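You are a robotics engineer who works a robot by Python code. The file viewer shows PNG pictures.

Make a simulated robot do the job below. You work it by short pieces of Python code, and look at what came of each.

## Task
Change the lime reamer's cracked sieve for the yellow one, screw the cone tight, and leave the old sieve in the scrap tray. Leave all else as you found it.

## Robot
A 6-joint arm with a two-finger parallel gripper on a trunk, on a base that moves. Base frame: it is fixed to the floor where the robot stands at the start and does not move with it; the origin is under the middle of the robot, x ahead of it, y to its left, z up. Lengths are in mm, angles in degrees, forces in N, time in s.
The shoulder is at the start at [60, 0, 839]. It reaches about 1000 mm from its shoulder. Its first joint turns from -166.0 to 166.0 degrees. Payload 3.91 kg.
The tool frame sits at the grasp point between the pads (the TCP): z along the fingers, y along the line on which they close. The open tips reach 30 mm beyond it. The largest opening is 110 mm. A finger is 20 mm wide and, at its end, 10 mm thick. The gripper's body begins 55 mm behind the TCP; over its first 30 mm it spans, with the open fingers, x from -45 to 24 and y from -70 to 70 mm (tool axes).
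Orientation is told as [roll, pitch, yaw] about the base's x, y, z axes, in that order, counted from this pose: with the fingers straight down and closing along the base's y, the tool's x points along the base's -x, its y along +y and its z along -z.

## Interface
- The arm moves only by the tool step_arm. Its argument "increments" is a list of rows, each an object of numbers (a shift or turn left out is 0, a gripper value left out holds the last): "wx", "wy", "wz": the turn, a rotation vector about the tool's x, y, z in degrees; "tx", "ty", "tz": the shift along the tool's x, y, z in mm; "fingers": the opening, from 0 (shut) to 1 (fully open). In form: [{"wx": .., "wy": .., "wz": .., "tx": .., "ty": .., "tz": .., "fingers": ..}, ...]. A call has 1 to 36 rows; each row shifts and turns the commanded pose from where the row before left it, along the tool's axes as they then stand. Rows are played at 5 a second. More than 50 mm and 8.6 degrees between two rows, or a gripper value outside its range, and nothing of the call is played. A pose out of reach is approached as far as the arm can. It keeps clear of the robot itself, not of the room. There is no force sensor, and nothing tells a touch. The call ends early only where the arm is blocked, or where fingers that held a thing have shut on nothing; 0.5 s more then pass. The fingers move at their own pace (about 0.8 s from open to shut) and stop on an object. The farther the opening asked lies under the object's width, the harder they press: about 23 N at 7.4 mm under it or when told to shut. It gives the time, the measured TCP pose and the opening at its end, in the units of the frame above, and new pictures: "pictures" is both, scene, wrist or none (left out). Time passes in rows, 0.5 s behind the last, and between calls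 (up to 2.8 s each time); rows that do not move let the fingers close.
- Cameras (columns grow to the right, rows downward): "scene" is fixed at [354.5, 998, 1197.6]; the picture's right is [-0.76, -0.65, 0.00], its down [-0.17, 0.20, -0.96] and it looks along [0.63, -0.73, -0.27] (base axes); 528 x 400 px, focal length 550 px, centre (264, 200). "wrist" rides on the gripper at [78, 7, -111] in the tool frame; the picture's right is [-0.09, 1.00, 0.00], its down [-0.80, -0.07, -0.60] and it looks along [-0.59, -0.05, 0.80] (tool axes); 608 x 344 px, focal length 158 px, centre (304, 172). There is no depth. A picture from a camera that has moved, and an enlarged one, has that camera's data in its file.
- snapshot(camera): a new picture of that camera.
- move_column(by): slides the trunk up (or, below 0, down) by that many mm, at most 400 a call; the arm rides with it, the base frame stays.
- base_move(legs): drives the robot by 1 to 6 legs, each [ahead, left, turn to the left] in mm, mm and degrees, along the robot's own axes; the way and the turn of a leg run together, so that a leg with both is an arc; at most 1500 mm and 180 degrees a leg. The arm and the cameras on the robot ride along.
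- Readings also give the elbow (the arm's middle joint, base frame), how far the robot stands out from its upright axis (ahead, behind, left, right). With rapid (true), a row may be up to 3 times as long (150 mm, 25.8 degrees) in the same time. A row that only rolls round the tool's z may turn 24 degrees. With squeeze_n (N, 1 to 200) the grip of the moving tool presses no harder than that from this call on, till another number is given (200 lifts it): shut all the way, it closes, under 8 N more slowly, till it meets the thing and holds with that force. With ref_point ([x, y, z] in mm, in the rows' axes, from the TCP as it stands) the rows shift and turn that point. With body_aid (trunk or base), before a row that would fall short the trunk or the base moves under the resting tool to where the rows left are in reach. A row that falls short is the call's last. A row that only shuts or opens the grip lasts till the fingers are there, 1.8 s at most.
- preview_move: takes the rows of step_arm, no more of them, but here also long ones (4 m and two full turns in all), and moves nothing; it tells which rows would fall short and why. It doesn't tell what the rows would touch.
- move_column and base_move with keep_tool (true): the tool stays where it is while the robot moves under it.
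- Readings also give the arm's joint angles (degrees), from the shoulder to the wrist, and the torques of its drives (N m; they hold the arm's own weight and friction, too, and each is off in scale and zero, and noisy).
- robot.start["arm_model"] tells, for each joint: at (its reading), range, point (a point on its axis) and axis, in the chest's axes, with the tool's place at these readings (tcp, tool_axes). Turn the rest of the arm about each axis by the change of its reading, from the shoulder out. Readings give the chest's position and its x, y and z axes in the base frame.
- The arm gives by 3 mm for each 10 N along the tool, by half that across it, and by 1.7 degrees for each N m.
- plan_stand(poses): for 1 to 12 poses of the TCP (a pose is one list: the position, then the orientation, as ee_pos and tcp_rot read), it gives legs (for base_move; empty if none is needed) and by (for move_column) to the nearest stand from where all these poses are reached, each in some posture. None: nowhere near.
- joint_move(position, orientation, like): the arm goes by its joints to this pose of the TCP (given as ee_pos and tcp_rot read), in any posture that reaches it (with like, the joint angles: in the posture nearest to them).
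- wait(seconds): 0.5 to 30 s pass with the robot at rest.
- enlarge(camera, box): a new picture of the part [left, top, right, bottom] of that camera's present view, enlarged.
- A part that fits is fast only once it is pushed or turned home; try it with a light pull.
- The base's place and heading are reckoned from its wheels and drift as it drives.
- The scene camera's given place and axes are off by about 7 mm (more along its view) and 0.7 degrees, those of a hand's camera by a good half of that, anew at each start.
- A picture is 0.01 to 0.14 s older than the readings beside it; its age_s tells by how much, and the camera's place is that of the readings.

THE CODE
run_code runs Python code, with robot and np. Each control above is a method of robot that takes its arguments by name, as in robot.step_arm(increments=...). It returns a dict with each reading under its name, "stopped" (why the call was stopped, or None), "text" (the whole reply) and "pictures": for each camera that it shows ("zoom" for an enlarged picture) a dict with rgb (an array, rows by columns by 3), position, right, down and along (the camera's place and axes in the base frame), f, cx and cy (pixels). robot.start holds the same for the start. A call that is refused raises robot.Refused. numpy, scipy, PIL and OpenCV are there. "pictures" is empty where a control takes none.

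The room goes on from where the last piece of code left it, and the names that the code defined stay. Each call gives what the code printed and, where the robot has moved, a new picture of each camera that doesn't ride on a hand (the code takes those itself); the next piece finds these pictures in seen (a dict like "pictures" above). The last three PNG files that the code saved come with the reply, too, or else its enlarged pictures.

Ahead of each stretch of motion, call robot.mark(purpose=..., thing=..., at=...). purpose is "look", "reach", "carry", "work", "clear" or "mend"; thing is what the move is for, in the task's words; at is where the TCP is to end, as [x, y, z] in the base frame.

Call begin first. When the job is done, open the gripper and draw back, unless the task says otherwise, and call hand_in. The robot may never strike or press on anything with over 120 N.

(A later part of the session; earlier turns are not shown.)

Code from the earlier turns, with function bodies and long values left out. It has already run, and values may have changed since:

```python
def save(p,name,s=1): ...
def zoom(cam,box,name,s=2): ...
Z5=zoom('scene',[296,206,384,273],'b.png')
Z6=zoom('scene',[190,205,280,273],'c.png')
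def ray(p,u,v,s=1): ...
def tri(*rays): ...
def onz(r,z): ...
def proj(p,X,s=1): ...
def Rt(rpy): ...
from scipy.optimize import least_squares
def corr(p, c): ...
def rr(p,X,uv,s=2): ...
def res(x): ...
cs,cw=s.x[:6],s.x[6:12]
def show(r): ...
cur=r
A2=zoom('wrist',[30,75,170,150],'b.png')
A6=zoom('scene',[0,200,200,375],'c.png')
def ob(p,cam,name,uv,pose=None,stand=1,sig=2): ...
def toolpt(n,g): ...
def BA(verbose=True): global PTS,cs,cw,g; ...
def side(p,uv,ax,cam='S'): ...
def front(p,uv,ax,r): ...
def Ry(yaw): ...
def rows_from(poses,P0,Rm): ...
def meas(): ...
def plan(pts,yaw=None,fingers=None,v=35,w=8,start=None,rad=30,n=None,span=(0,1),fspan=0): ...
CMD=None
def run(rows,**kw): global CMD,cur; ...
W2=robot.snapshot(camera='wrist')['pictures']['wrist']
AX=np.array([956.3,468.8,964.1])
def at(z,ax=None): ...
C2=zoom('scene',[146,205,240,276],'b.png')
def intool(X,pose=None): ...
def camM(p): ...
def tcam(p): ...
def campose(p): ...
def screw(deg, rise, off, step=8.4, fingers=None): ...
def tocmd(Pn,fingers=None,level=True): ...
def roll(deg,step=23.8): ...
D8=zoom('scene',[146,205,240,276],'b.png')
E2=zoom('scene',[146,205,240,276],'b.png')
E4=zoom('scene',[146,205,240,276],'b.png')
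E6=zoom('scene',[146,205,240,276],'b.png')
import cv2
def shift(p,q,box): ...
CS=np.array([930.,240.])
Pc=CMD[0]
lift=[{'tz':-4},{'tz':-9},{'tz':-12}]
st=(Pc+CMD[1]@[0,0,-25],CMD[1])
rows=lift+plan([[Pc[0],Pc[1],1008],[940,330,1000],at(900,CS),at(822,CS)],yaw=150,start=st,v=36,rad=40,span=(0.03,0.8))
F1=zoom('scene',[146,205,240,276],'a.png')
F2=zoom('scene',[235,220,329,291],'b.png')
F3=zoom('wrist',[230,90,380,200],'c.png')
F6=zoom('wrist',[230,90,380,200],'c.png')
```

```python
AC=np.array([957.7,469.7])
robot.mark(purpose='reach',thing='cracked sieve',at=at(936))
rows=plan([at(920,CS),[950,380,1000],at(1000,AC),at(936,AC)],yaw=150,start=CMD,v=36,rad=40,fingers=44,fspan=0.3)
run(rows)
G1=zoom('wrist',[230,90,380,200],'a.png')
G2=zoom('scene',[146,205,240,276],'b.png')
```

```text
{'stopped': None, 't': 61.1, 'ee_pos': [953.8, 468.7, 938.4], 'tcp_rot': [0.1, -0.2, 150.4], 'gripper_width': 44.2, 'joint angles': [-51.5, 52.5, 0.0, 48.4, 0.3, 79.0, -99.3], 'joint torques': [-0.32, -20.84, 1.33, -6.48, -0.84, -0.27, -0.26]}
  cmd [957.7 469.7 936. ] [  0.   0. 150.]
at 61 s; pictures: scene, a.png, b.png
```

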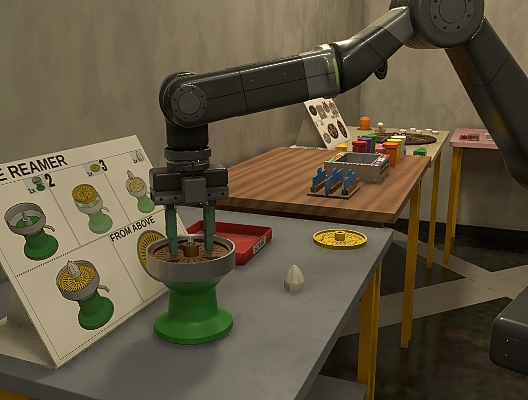

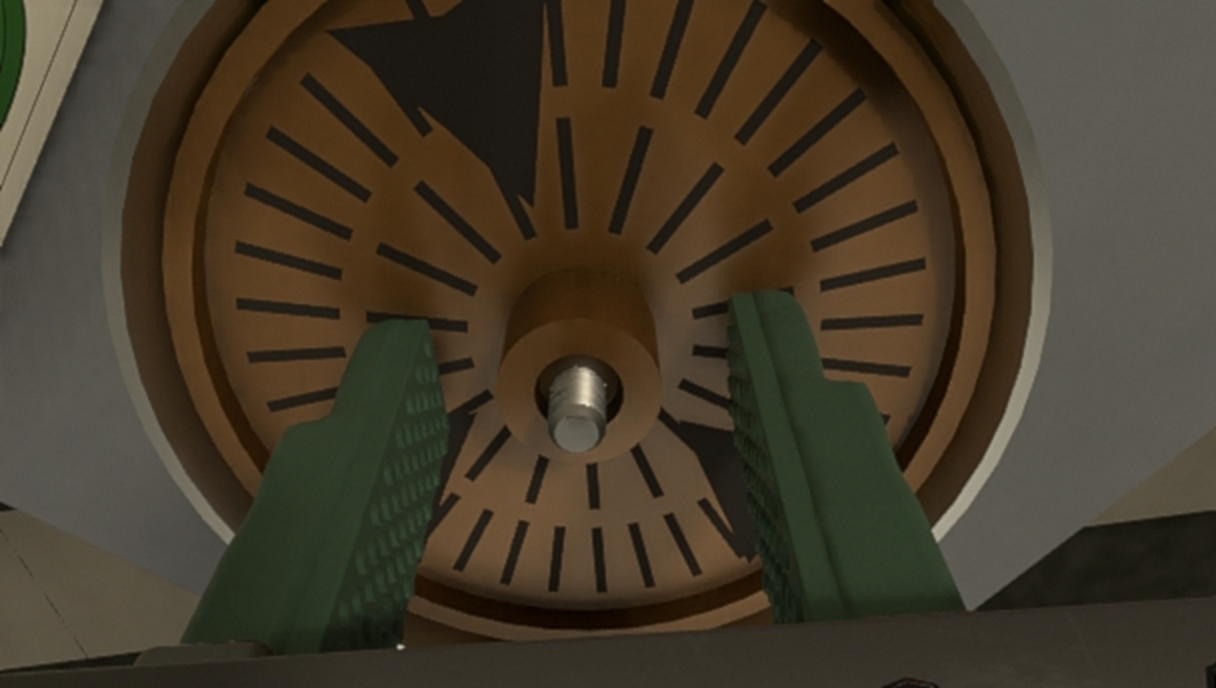

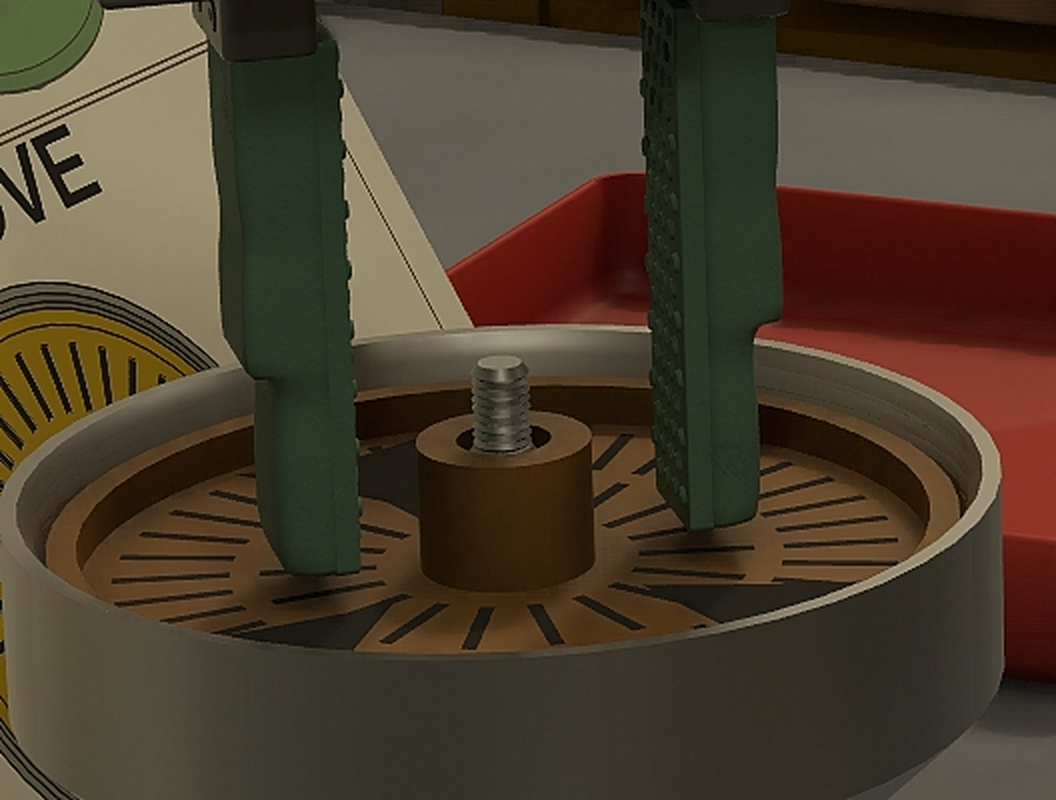

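```python
def fitcirc(cam,uvs,r=None,z=None,z0=20):
    def f(x):
        zz=x[2] if z is None else z; rr_=x[2] if r is None else r
        return [np.linalg.norm(onz(ray(cam,*uv,2),zz)[:2]-x[:2])-rr_ for uv in uvs]
    c=np.mean([onz(ray(cam,*uv,2),z0 if z is None else z) for uv in uvs],0)
    s=least_squares(f,[c[0],c[1],z0 if z is None else 12]);return s.x,np.abs(s.fun).max()
print(fitcirc(tcam(G1),[(498,385),(662,385),(580,318),(582,463)],r=12))
print(fitcirc(tcam(G1),[(498,385),(662,385),(580,318),(582,463)],z=17.5))
print('bowl',fitcirc(tcam(G1),[(103,250),(1052,255),(213,0),(962,0),(224,580),(945,560)],r=67.6))
print('spindle',onz(ray(tcam(G1),576,433,2),6.8))
print(campose(G1)[0],campose(F3)[0],campose(F6)[0])
print('tray',[onz(ray(corr(Z6,cs),*a,2),811.5) for a in [(965,262),(640,570),(112,177)]])
print('tray',[onz(ray(corr(W2,cw),*a,2),811.5) for a in [(789,332),(868,403),(1039,313)]])
print('card edge',onz(ray(corr(W2,cw),832,270,2),783),PTS['cd6'])
```

```text
(array([ 1.33, -0.31, 18.24]), np.float64(0.03427274940023217))
(array([ 1.75, -0.25, 11.93]), np.float64(0.03414038355028559))
bowl (array([ 0.13, -0.75, 18.11]), np.float64(1.610299802018801))
spindle [ 1.81 -0.59  6.8 ]
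[953.4  469.86 937.56] [928.51 239.54 821.13] [927.9  239.4  815.02]
tray [array([1136.99,   53.68,  811.5 ]), array([1065.56,  228.3 ,  811.5 ]), array([1311.3 ,  123.75,  811.5 ])]
tray [array([1065.56,  243.62,  811.5 ]), array([1131.25,   64.85,  811.5 ]), array([1307.73,  126.87,  811.5 ])]
card edge [1132.3   278.29  783.  ] [1194.19  309.66  904.54]
at 61 s; pictures: none, as the robot has not moved
```

```python
run([{'tx':1.5,'ty':-0.3,'tz':1.5,'fingers':32/110},{'fingers':0}])
SV_CMD=(CMD[0].copy(),CMD[1].copy())
G3=zoom('wrist',[230,90,380,200],'c.png')
G3s=zoom('scene',[146,205,240,276],'x.png')
robot.mark(purpose='carry',thing='cracked sieve',at=[1188,180,822])
run([{'tz':-d} for d in (3,6,9,11,13,13)])
G4=zoom('wrist',[230,90,380,200],'a.png')
G5=zoom('scene',[125,180,265,290],'b.png')
save(G3,'c.png',2)
```

```text
{'stopped': None, 't': 61.9, 'ee_pos': [956.0, 469.1, 935.4], 'tcp_rot': [-0.3, -0.2, 150.4], 'gripper_width': 22.7, 'joint angles': [-51.4, 52.6, 0.0, 48.5, 0.2, 78.5, -99.4], 'joint torques': [-0.33, -19.5, 1.1, -6.04, -0.62, -0.16, -0.24]}
  cmd [959.15 469.21 934.5 ] [  0.   0. 150.]
{'stopped': None, 't': 63.6, 'ee_pos': [956.3, 467.5, 991.1], 'tcp_rot': [-0.3, -0.2, 150.4], 'gripper_width': 22.7, 'joint angles': [-51.2, 50.3, 0.0, 43.9, 0.3, 85.4, -99.5], 'joint torques': [-0.56, -20.99, 1.13, -6.41, -0.87, -0.3, -0.2]}
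  cmd [959.15 469.21 989.5 ] [  0.   0. 150.]
at 64 s; pictures: scene, a.png, b.png, c.png
```

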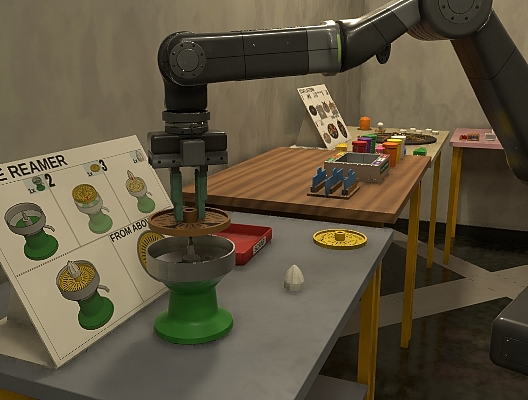

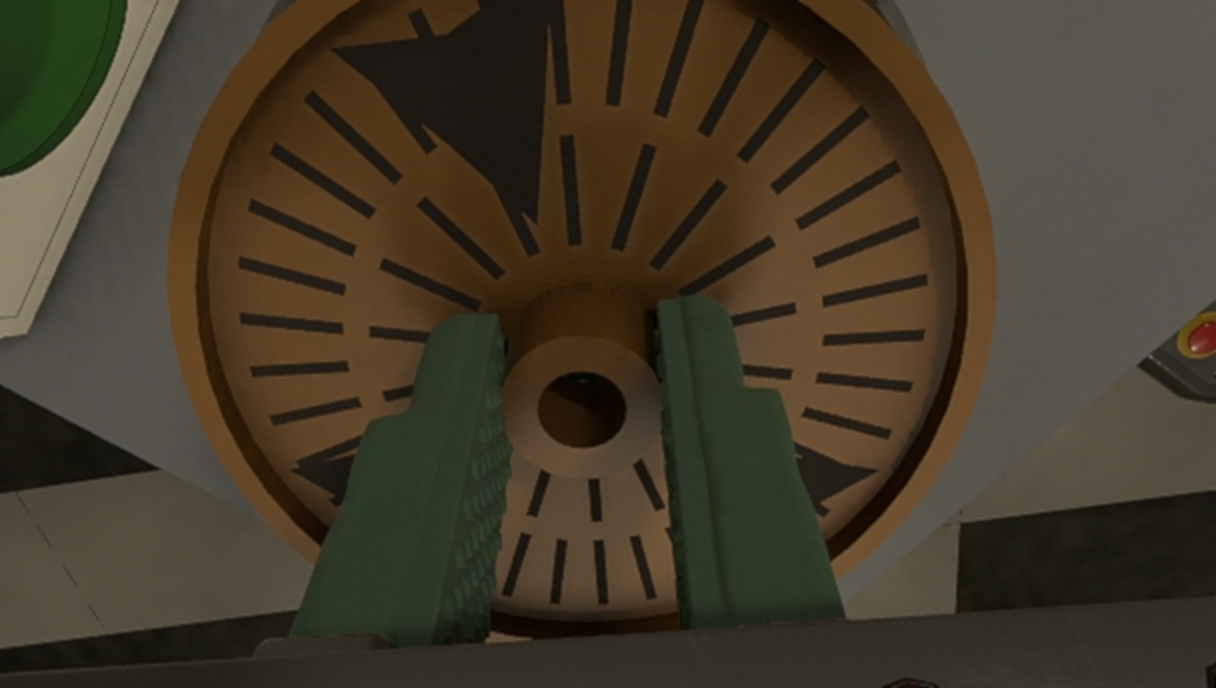

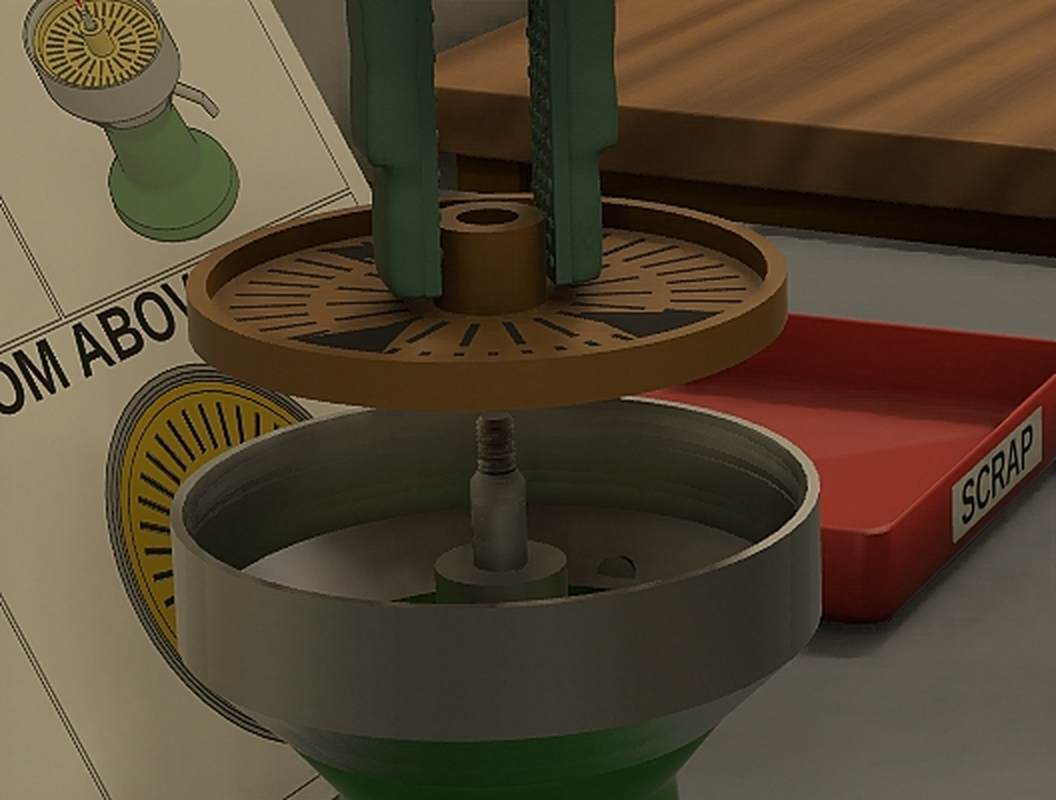

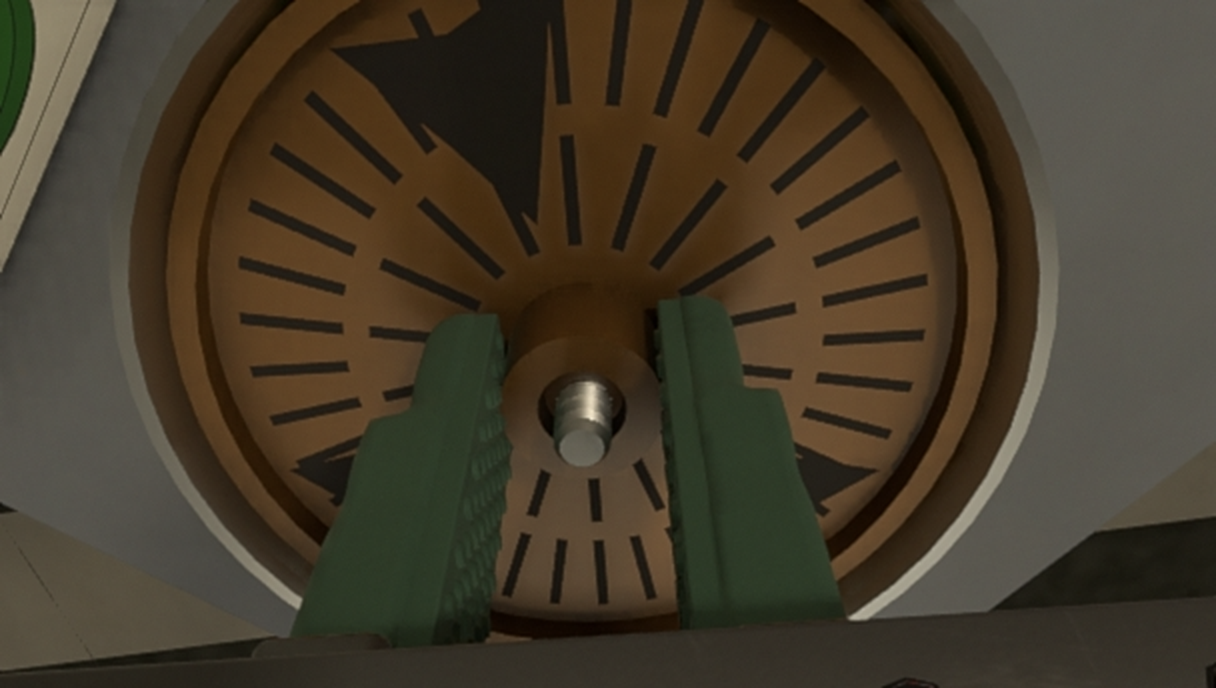

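```python
G6=zoom('scene',[146,195,240,266],'x.png')
TR=np.array([1189.,179.])
rows=plan([[1060,270,990],at(960,TR),at(829,TR)],yaw=150,start=CMD,v=34,rad=50)
print(len(rows),robot.preview_move(increments=rows)['text'])
run(rows)
H1=zoom('scene',[190,205,280,273],'a.png')
H2=robot.snapshot(camera='wrist')['pictures']['wrist']; save(H2,'b.png',2)
```

```text
17 every row is in reach
{'stopped': None, 't': 67.4, 'ee_pos': [1187.6, 177.5, 826.4], 'tcp_rot': [-0.3, -0.2, 150.4], 'gripper_width': 22.6, 'joint angles': [-20.0, 67.1, 0.0, 37.4, 0.4, 75.2, -130.8], 'joint torques': [-0.53, -23.36, 1.25, -6.24, -0.83, -0.31, -0.22]}
  cmd [1189.  179.  829.] [  0.   0. 150.]
at 67 s; pictures: scene, x.png, a.png, b.png
```

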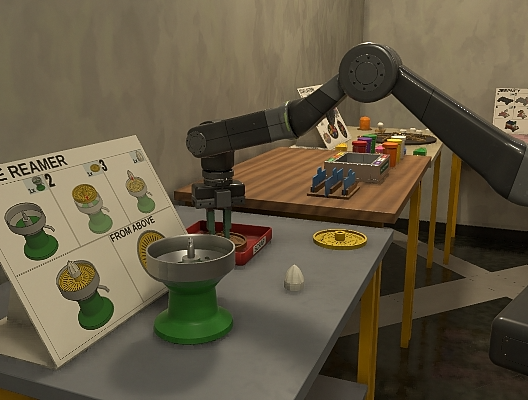

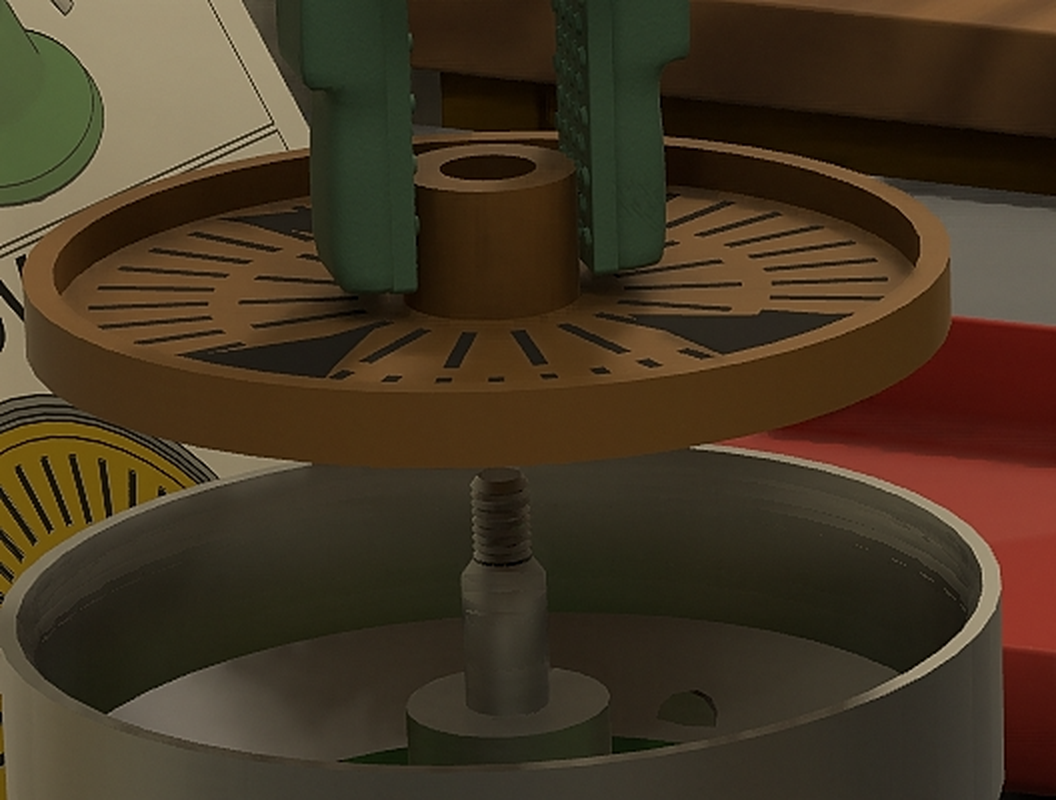

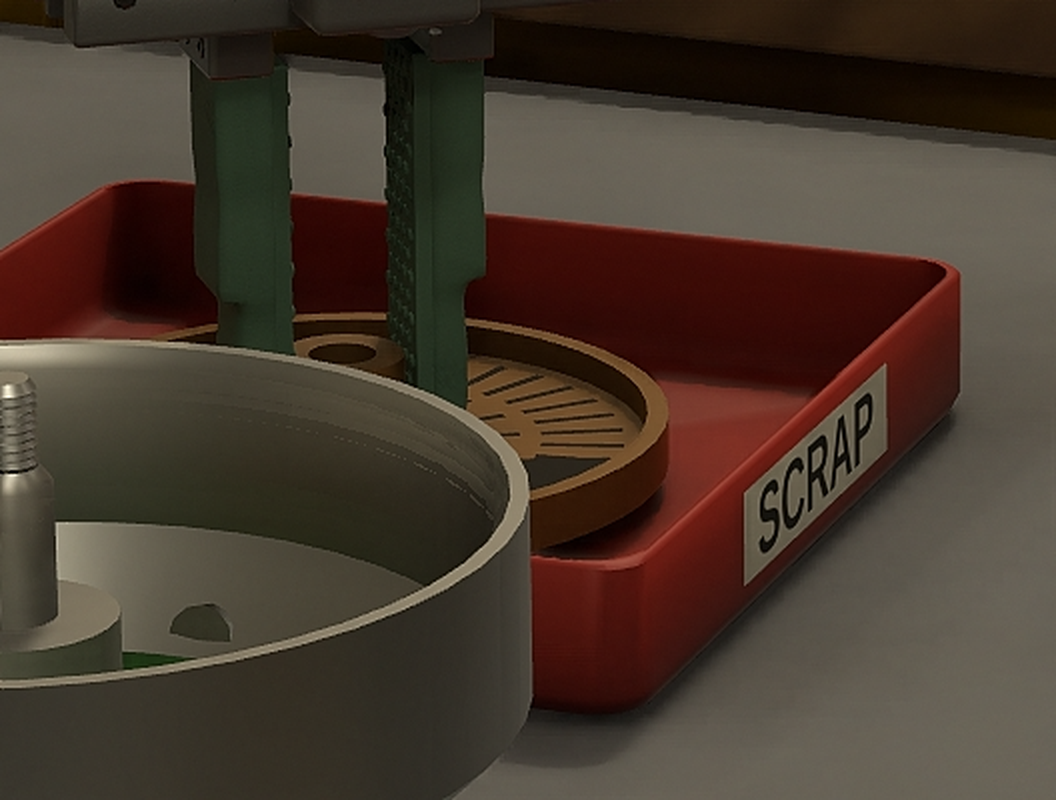

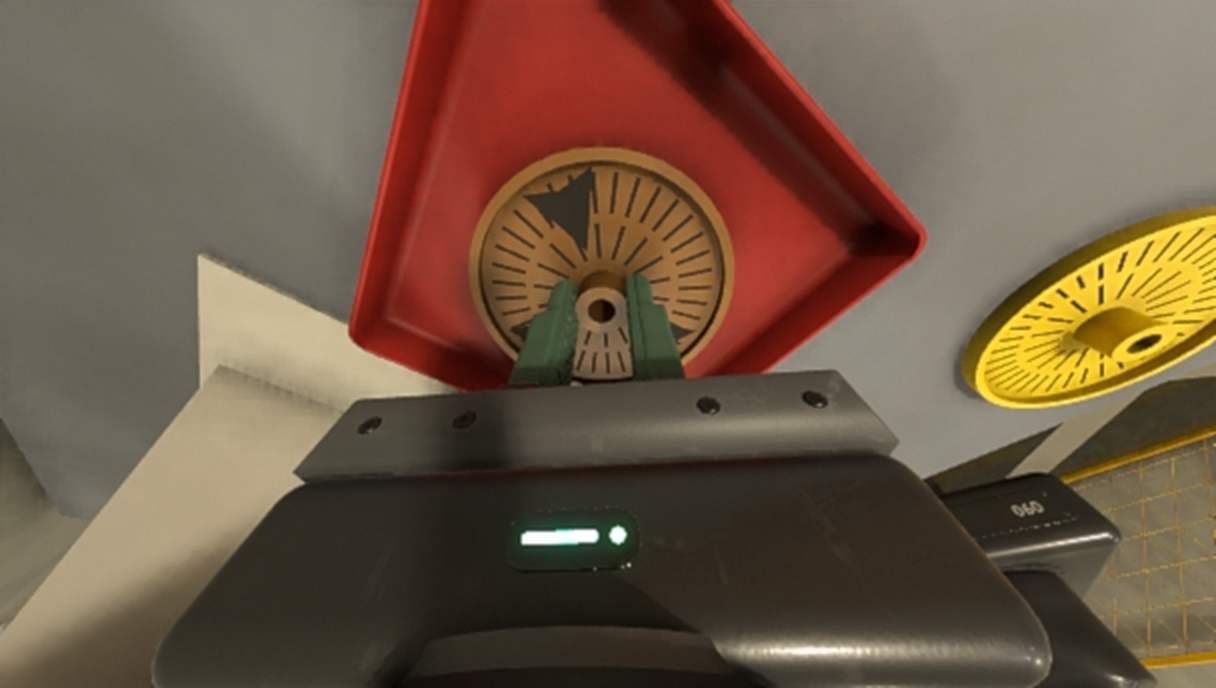

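```python
YH,e=tri(ray(corr(H2,cw),1142,345,2),ray(corr(Z5,cs),528,314,2),ray(corr(A2,cw),686,375,2));print(YH,e)
print('hub z',side(H1,(342,353),meas()[0]))
run([{'tz':3.2},{'tz':2.2},{'tz':1.3},{'fingers':44/110}])
robot.mark(purpose='reach',thing='yellow sieve',at=at(818,YH))
YC=YH[:2]+[1.5,1.0]
rows=plan([at(900,TR),at(900,YC),at(848,YC)],yaw=150,start=CMD,v=36,rad=35)
run(rows)
I1=zoom('wrist',[230,70,380,180],'a.png')
I2=zoom('scene',[296,196,384,263],'b.png')
I3=zoom('scene',[190,205,280,273],'c.png')
```

```text
[1007.38  -37.57  802.89] [np.float64(1.2932944297811522), np.float64(0.7880770682017302), np.float64(0.6215086236881058)]
hub z (-1.3, 812.51)
{'stopped': None, 't': 68.6, 'ee_pos': [1187.6, 178.8, 822.1], 'tcp_rot': [-0.2, -0.2, 150.4], 'gripper_width': 43.6, 'joint angles': [-20.1, 67.6, 0.0, 37.4, 0.3, 74.9, -130.7], 'joint torques': [0.12, -23.73, 1.35, -5.98, -0.71, -0.32, -0.27]}
  cmd [1189.   179.   822.3] [  0.   0. 150.]
{'stopped': None, 't': 72.2, 'ee_pos': [1008.1, -37.7, 847.4], 'tcp_rot': [-0.3, -0.3, 150.4], 'gripper_width': 43.6, 'joint angles': [-3.6, 42.6, 0.0, 84.5, 0.4, 52.9, -147.4], 'joint torques': [-0.32, -15.89, 1.18, -4.76, -0.65, -0.23, -0.21]}
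  cmd [1008.88  -36.57  848.  ] [  0.   0. 150.]
at 72 s; pictures: scene, a.png, b.png, c.png
```

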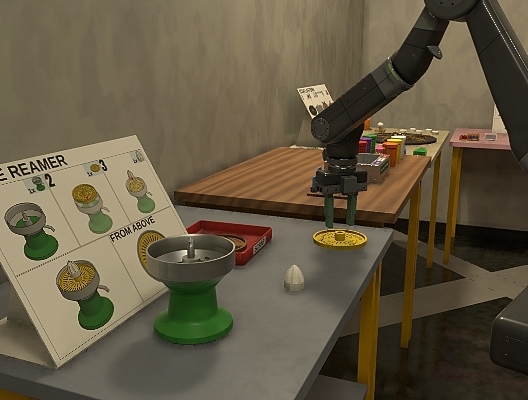

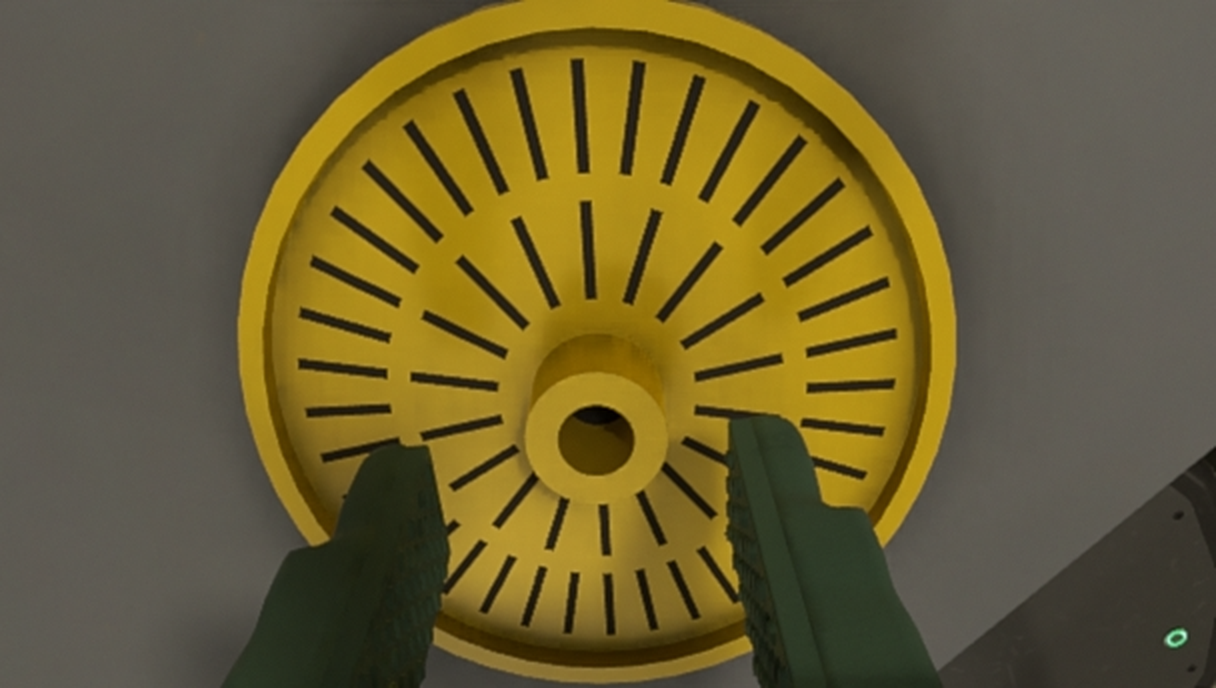

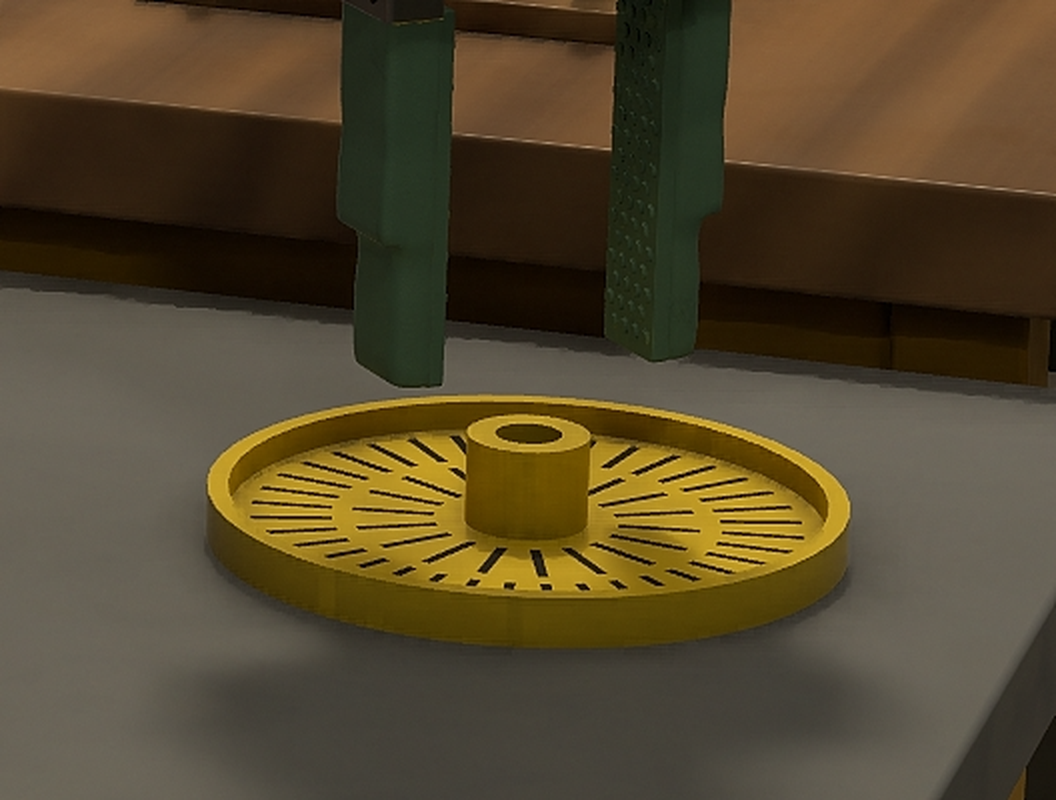

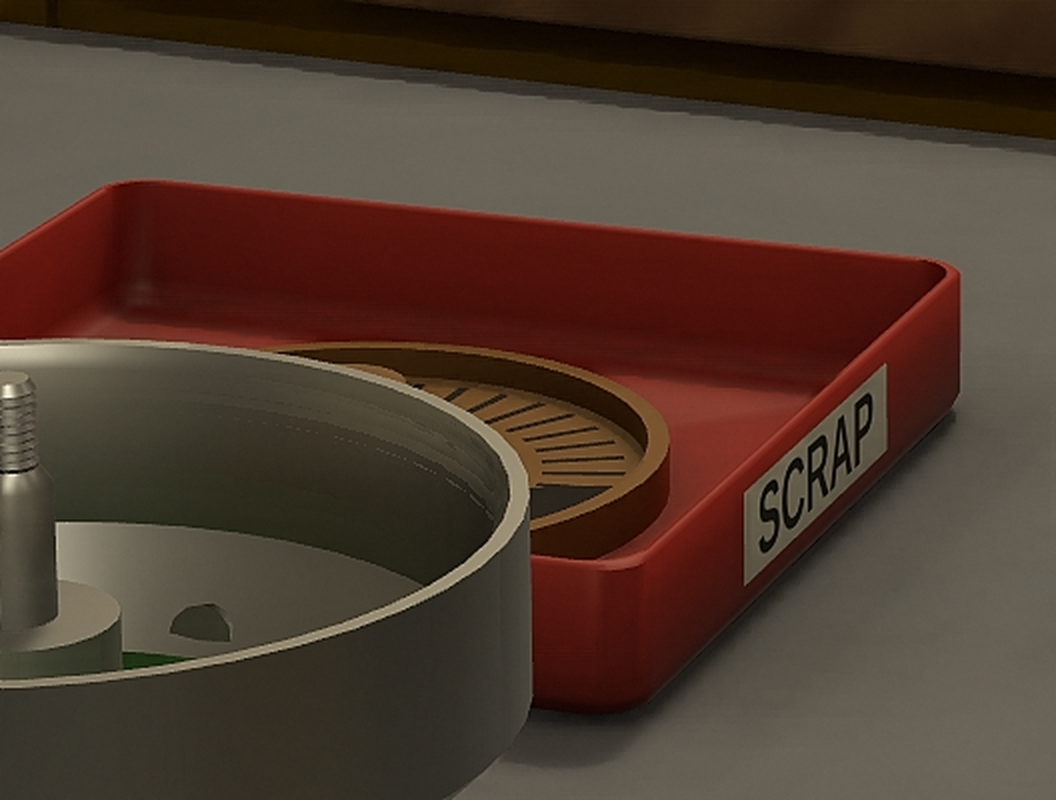

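```python
print('yel rim',fitcirc(tcam(I1),[(237,335),(957,335),(600,683),(522,0),(672,0)],r=62,z0=55))
print('yel hub',fitcirc(tcam(I1),[(524,436),(668,436),(597,372),(598,505)],z=44.5))
print('old rim',fitcirc(tcam(G4),[(167,272),(997,272),(297,0),(858,0),(310,577),(850,572)],r=62,z0=28))
print('old hole',fitcirc(tcam(G4),[(538,409),(627,409),(582,372),(582,447)],z=15.7))
```

```text
yel rim (array([ 1.41,  1.91, 56.35]), np.float64(0.15041334777134807))
yel hub (array([ 1.11,  1.8 , 12.03]), np.float64(0.004327703775235392))
old rim (array([-0.2 , -0.76, 26.41]), np.float64(0.9402949721673224))
old hole (array([ 0.05, -0.04,  6.34]), np.float64(0.09081480180648249))
at 72 s; pictures: none, as the robot has not moved
```

```python
run([{'tx':0.6,'ty':0.9,'tz':8},{'tx':0.6,'ty':0.9,'tz':11,'fingers':36/110},{'tz':7},{'tz':2.7},{'fingers':0}])
J1=zoom('wrist',[230,90,380,200],'c.png')
if 21<cur['gripper_width']<25:
    robot.mark(purpose='carry',thing='yellow sieve',at=at(936))
    Pc=CMD[0]; SC=SV_CMD[0][:2]+[0.3,0.2]
    rows=[{'tz':-4}]+plan([at(900,Pc),[975,300,1005],at(1005,SC),at(975,SC)],yaw=150,start=(Pc+[0,0,4],CMD[1]),v=34,rad=45)
    print(len(rows)); run(rows)
    J2=zoom('wrist',[230,90,380,200],'a.png')
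    J3=zoom('scene',[146,195,240,266],'b.png')
    J4=zoom('wrist',[230,55,380,165],'c.png')
```

```text
{'stopped': None, 't': 74.0, 'ee_pos': [1008.4, -38.7, 817.2], 'tcp_rot': [-0.1, -0.4, 150.3], 'gripper_width': 22.5, 'joint angles': [-3.4, 45.6, 0.0, 85.0, 0.4, 49.6, -147.5], 'joint torques': [-0.38, -16.67, 1.11, -4.57, -0.56, -0.27, -0.24]}
  cmd [1009.02  -38.73  819.3 ] [  0.   0. 150.]
22
{'stopped': None, 't': 79.5, 'ee_pos': [956.9, 470.7, 976.6], 'tcp_rot': [-0.1, -0.4, 150.3], 'gripper_width': 22.5, 'joint angles': [-51.3, 51.1, 0.0, 44.5, 0.4, 84.2, -99.4], 'joint torques': [0.17, -20.84, 1.14, -6.46, -0.76, -0.26, -0.26]}
  cmd [959.45 469.41 975.  ] [  0.   0. 150.]
at 80 s; pictures: scene, a.png, b.png, c.png
```

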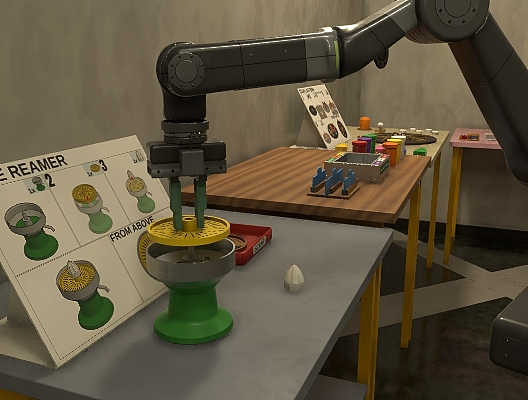

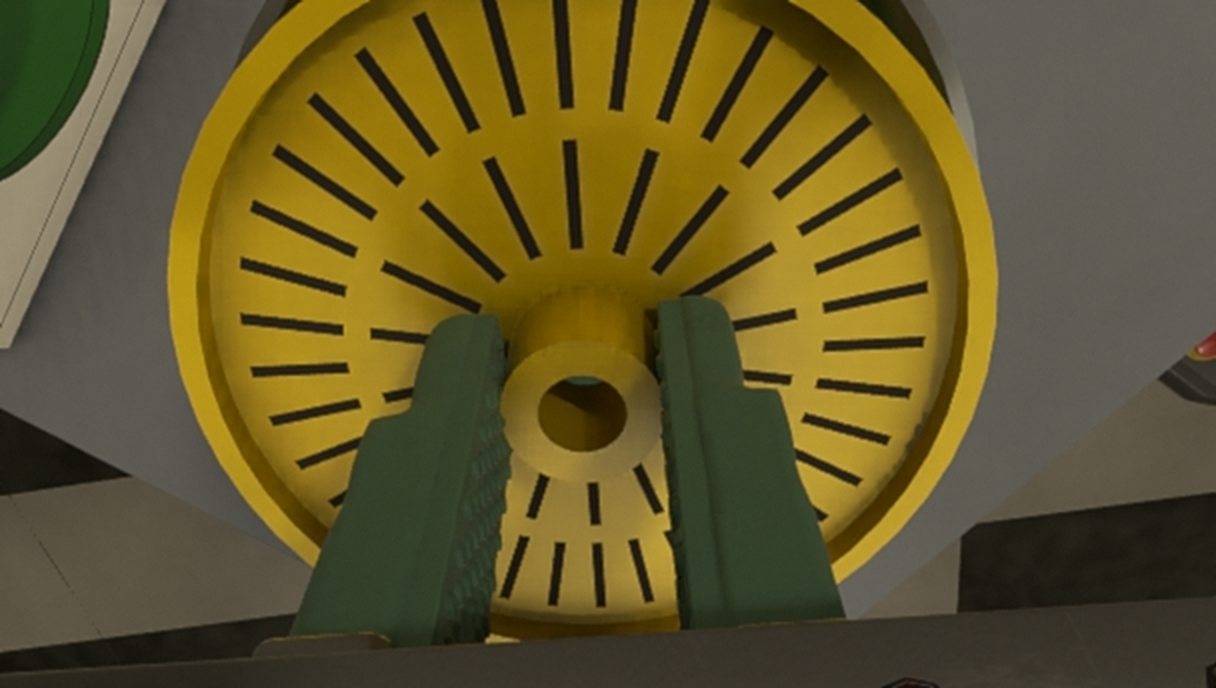

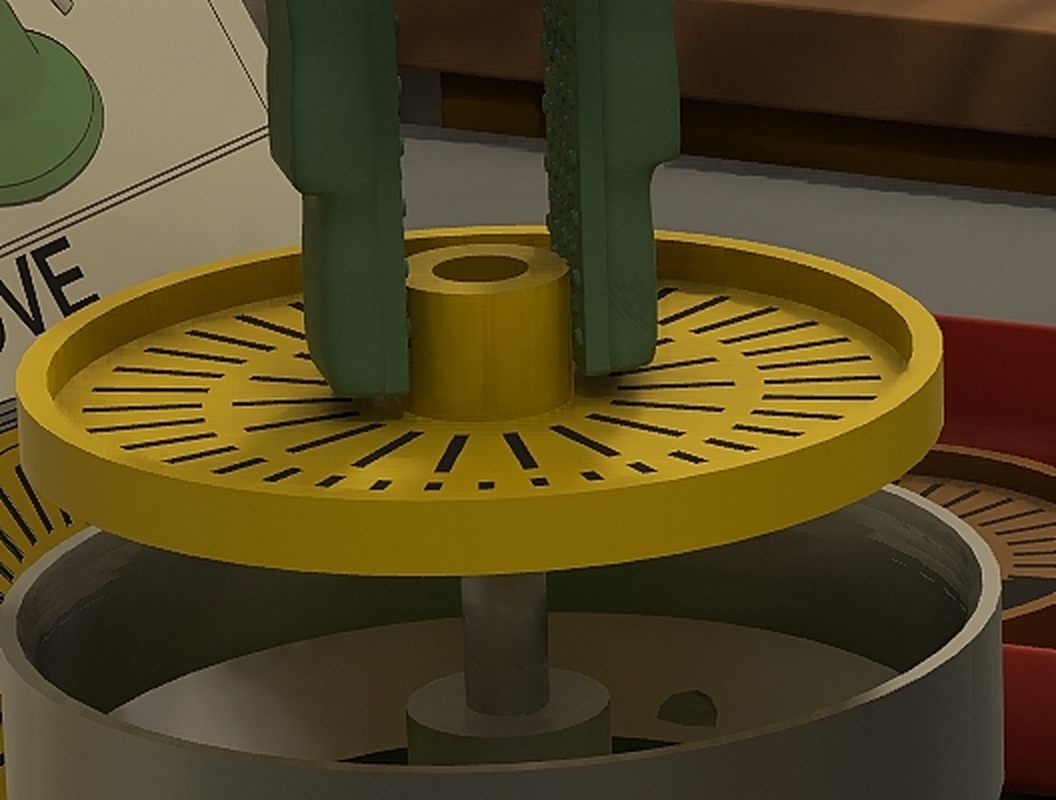

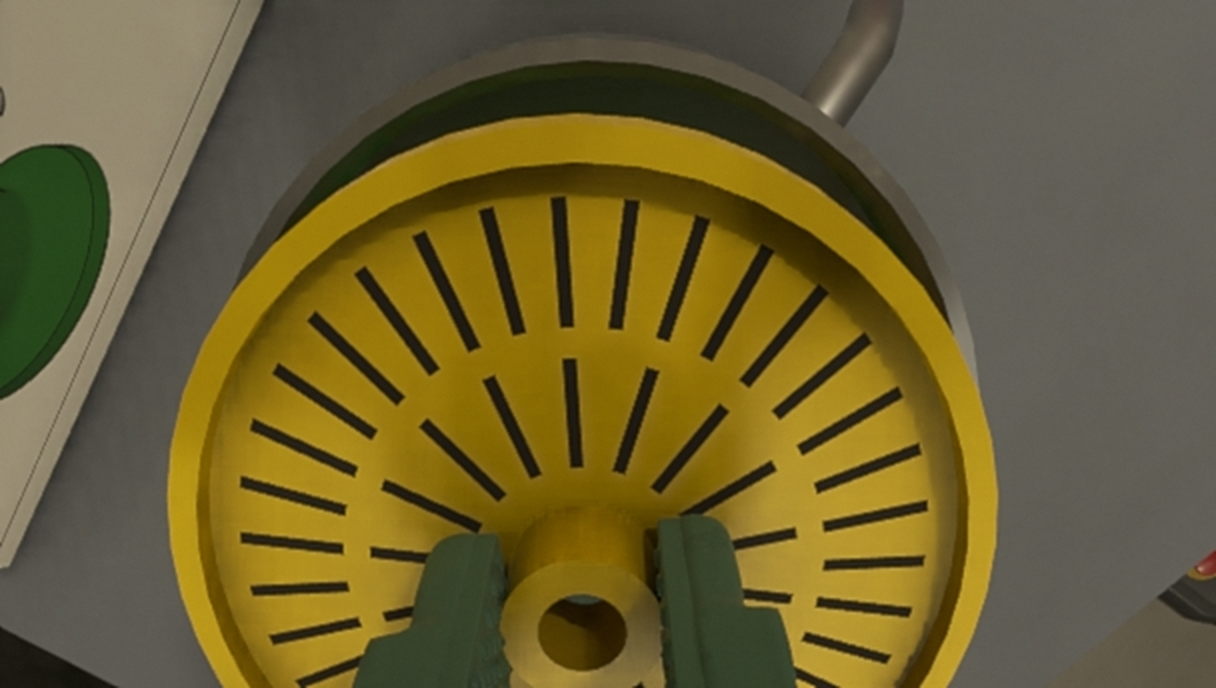

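```python
print('hub top',side(J3,(480,268),AX),'rim',side(J3,(15,385),AX),side(J3,(943,350),AX),'old',side(G6,(488,168),AX),'spindle',side(G6,(500,473),AX),side(G6,(507,700),AX))
pts=[(600,32),(975,365),(240,275),(400,88),(800,97),(900,185),(300,170)]
print(fitcirc(tcam(J4),pts,r=67.6,z0=60),fitcirc(tcam(J4),pts,z=61.8))
print('hole',fitcirc(tcam(J2),[(538,413),(627,413),(582,376),(582,451)],z=15.5))
print(campose(J2)[0],campose(G3)[0],campose(G4)[0])
```

```text
hub top (-1.86, 960.52) rim (-64.3, 948.26) (60.64, 947.56) old (-0.31, 974.54) spindle (-0.16, 931.21) (-0.31, 898.23)
(array([ 1.41,  1.66, 63.03]), np.float64(0.36224070622111526)) (array([ 1.93,  1.72, 67.1 ]), np.float64(0.3575479244990447))
hole (array([-0.49, -0.09,  6.35]), np.float64(0.08189809338622389))
[957.15 470.34 977.01] [955.73 469.25 936.67] [957.01 468.07 990.37]
at 80 s; pictures: none, as the robot has not moved
```

```python
run([{'tx':1.0,'ty':1.6,'tz':2},{'tz':4},{'tz':5},{'tz':5},{'tz':4}])
K1=zoom('wrist',[230,90,380,200],'a.png')
K2=zoom('scene',[146,205,240,276],'b.png')
```

```text
{'stopped': None, 't': 81.0, 'ee_pos': [958.0, 466.9, 958.1], 'tcp_rot': [-0.1, -0.4, 150.3], 'gripper_width': 22.5, 'joint angles': [-51.0, 51.7, 0.0, 46.7, 0.4, 81.4, -99.7], 'joint torques': [-0.66, -20.35, 1.33, -6.78, -0.83, -0.19, -0.2]}
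  cmd [959.52 467.52 955.  ] [  0.   0. 150.]
at 81 s; pictures: scene, a.png, b.png
```

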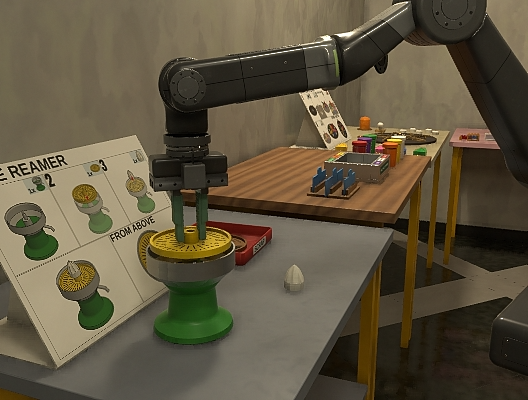

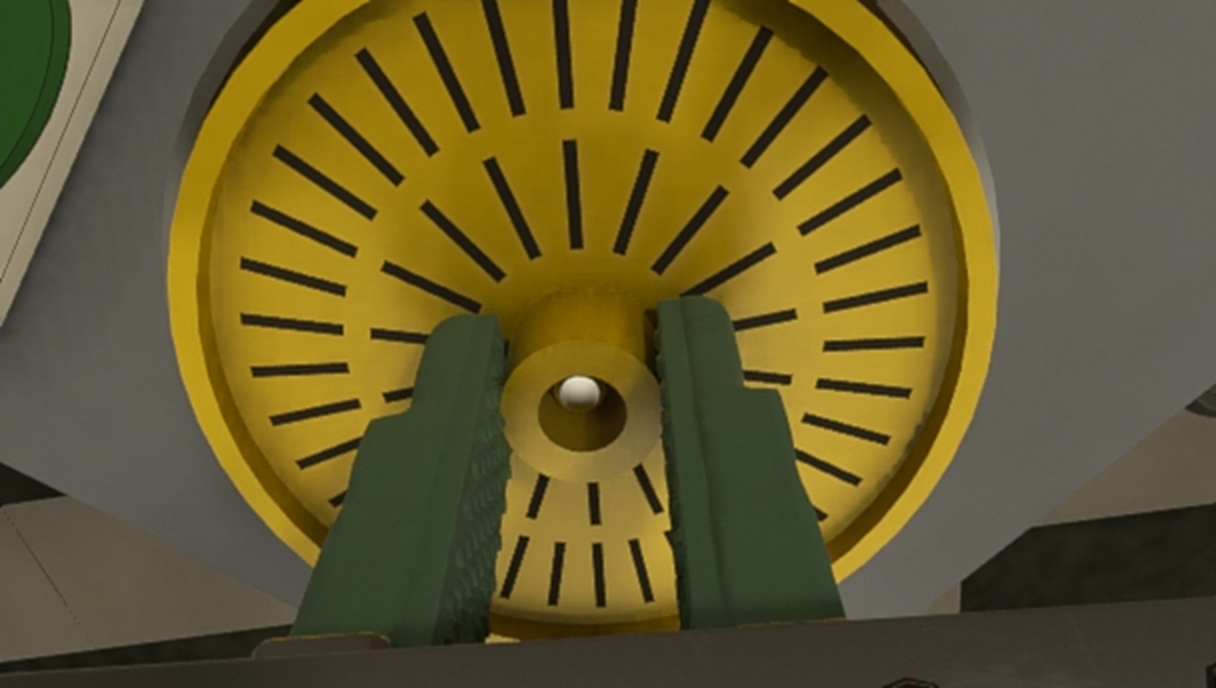

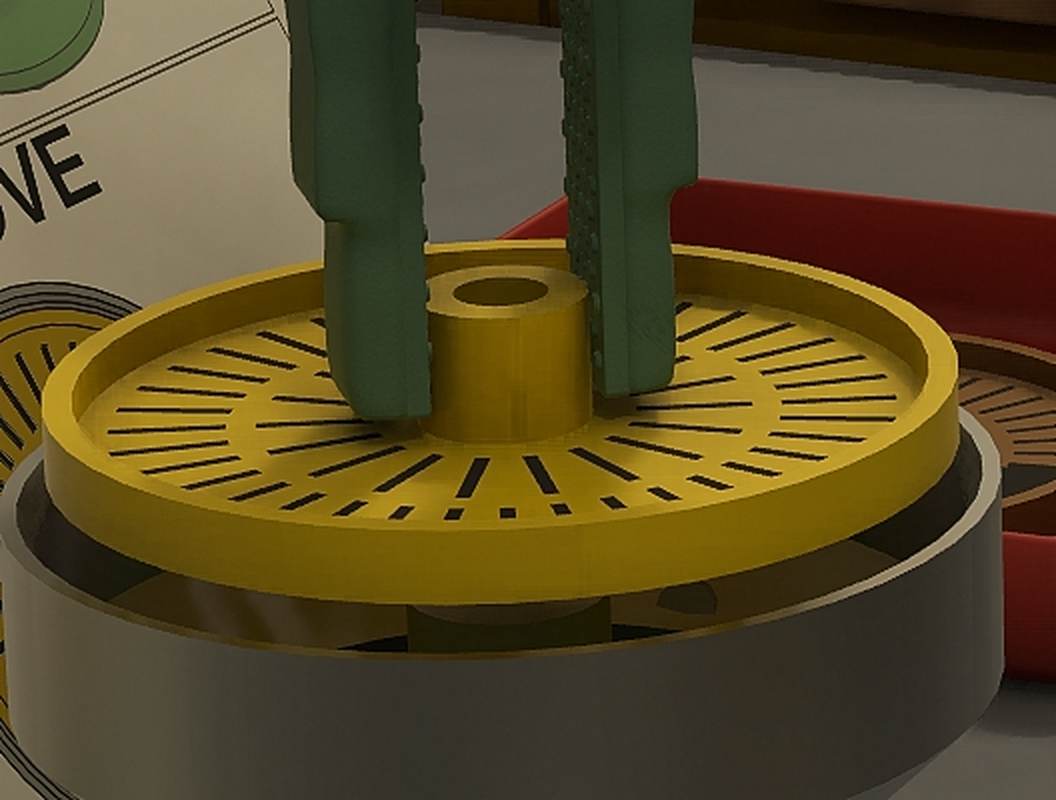

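```python
h=side(K2,(501,291),AX);print(h)
sp=onz(ray(tcam(K1),579,391,2),15.5+h[1]-931.2);print(sp)
d=np.clip((sp[:2]-[-0.49,-0.09]),-1,1)*0.8
run([{'tx':d[0],'ty':d[1],'tz':2.5},{'tz':3.5},{'tz':4.5},{'tz':5},{'tz':4},{'tz':2.5},{'tz':1.5}])
K3=zoom('wrist',[230,90,380,200],'a.png')
K4=zoom('scene',[146,205,240,276],'b.png')
```

```text
(0.31, 941.17)
[-2.18 -0.99 25.47]
{'stopped': None, 't': 82.4, 'ee_pos': [956.8, 467.5, 935.5], 'tcp_rot': [-0.3, -0.3, 150.3], 'gripper_width': 22.5, 'joint angles': [-51.1, 52.7, 0.0, 48.4, 0.4, 78.6, -99.7], 'joint torques': [-0.06, -18.39, 1.24, -5.07, -0.58, -0.17, -0.2]}
  cmd [959.18 468.55 931.5 ] [  0.   0. 150.]
at 82 s; pictures: scene, a.png, b.png
```

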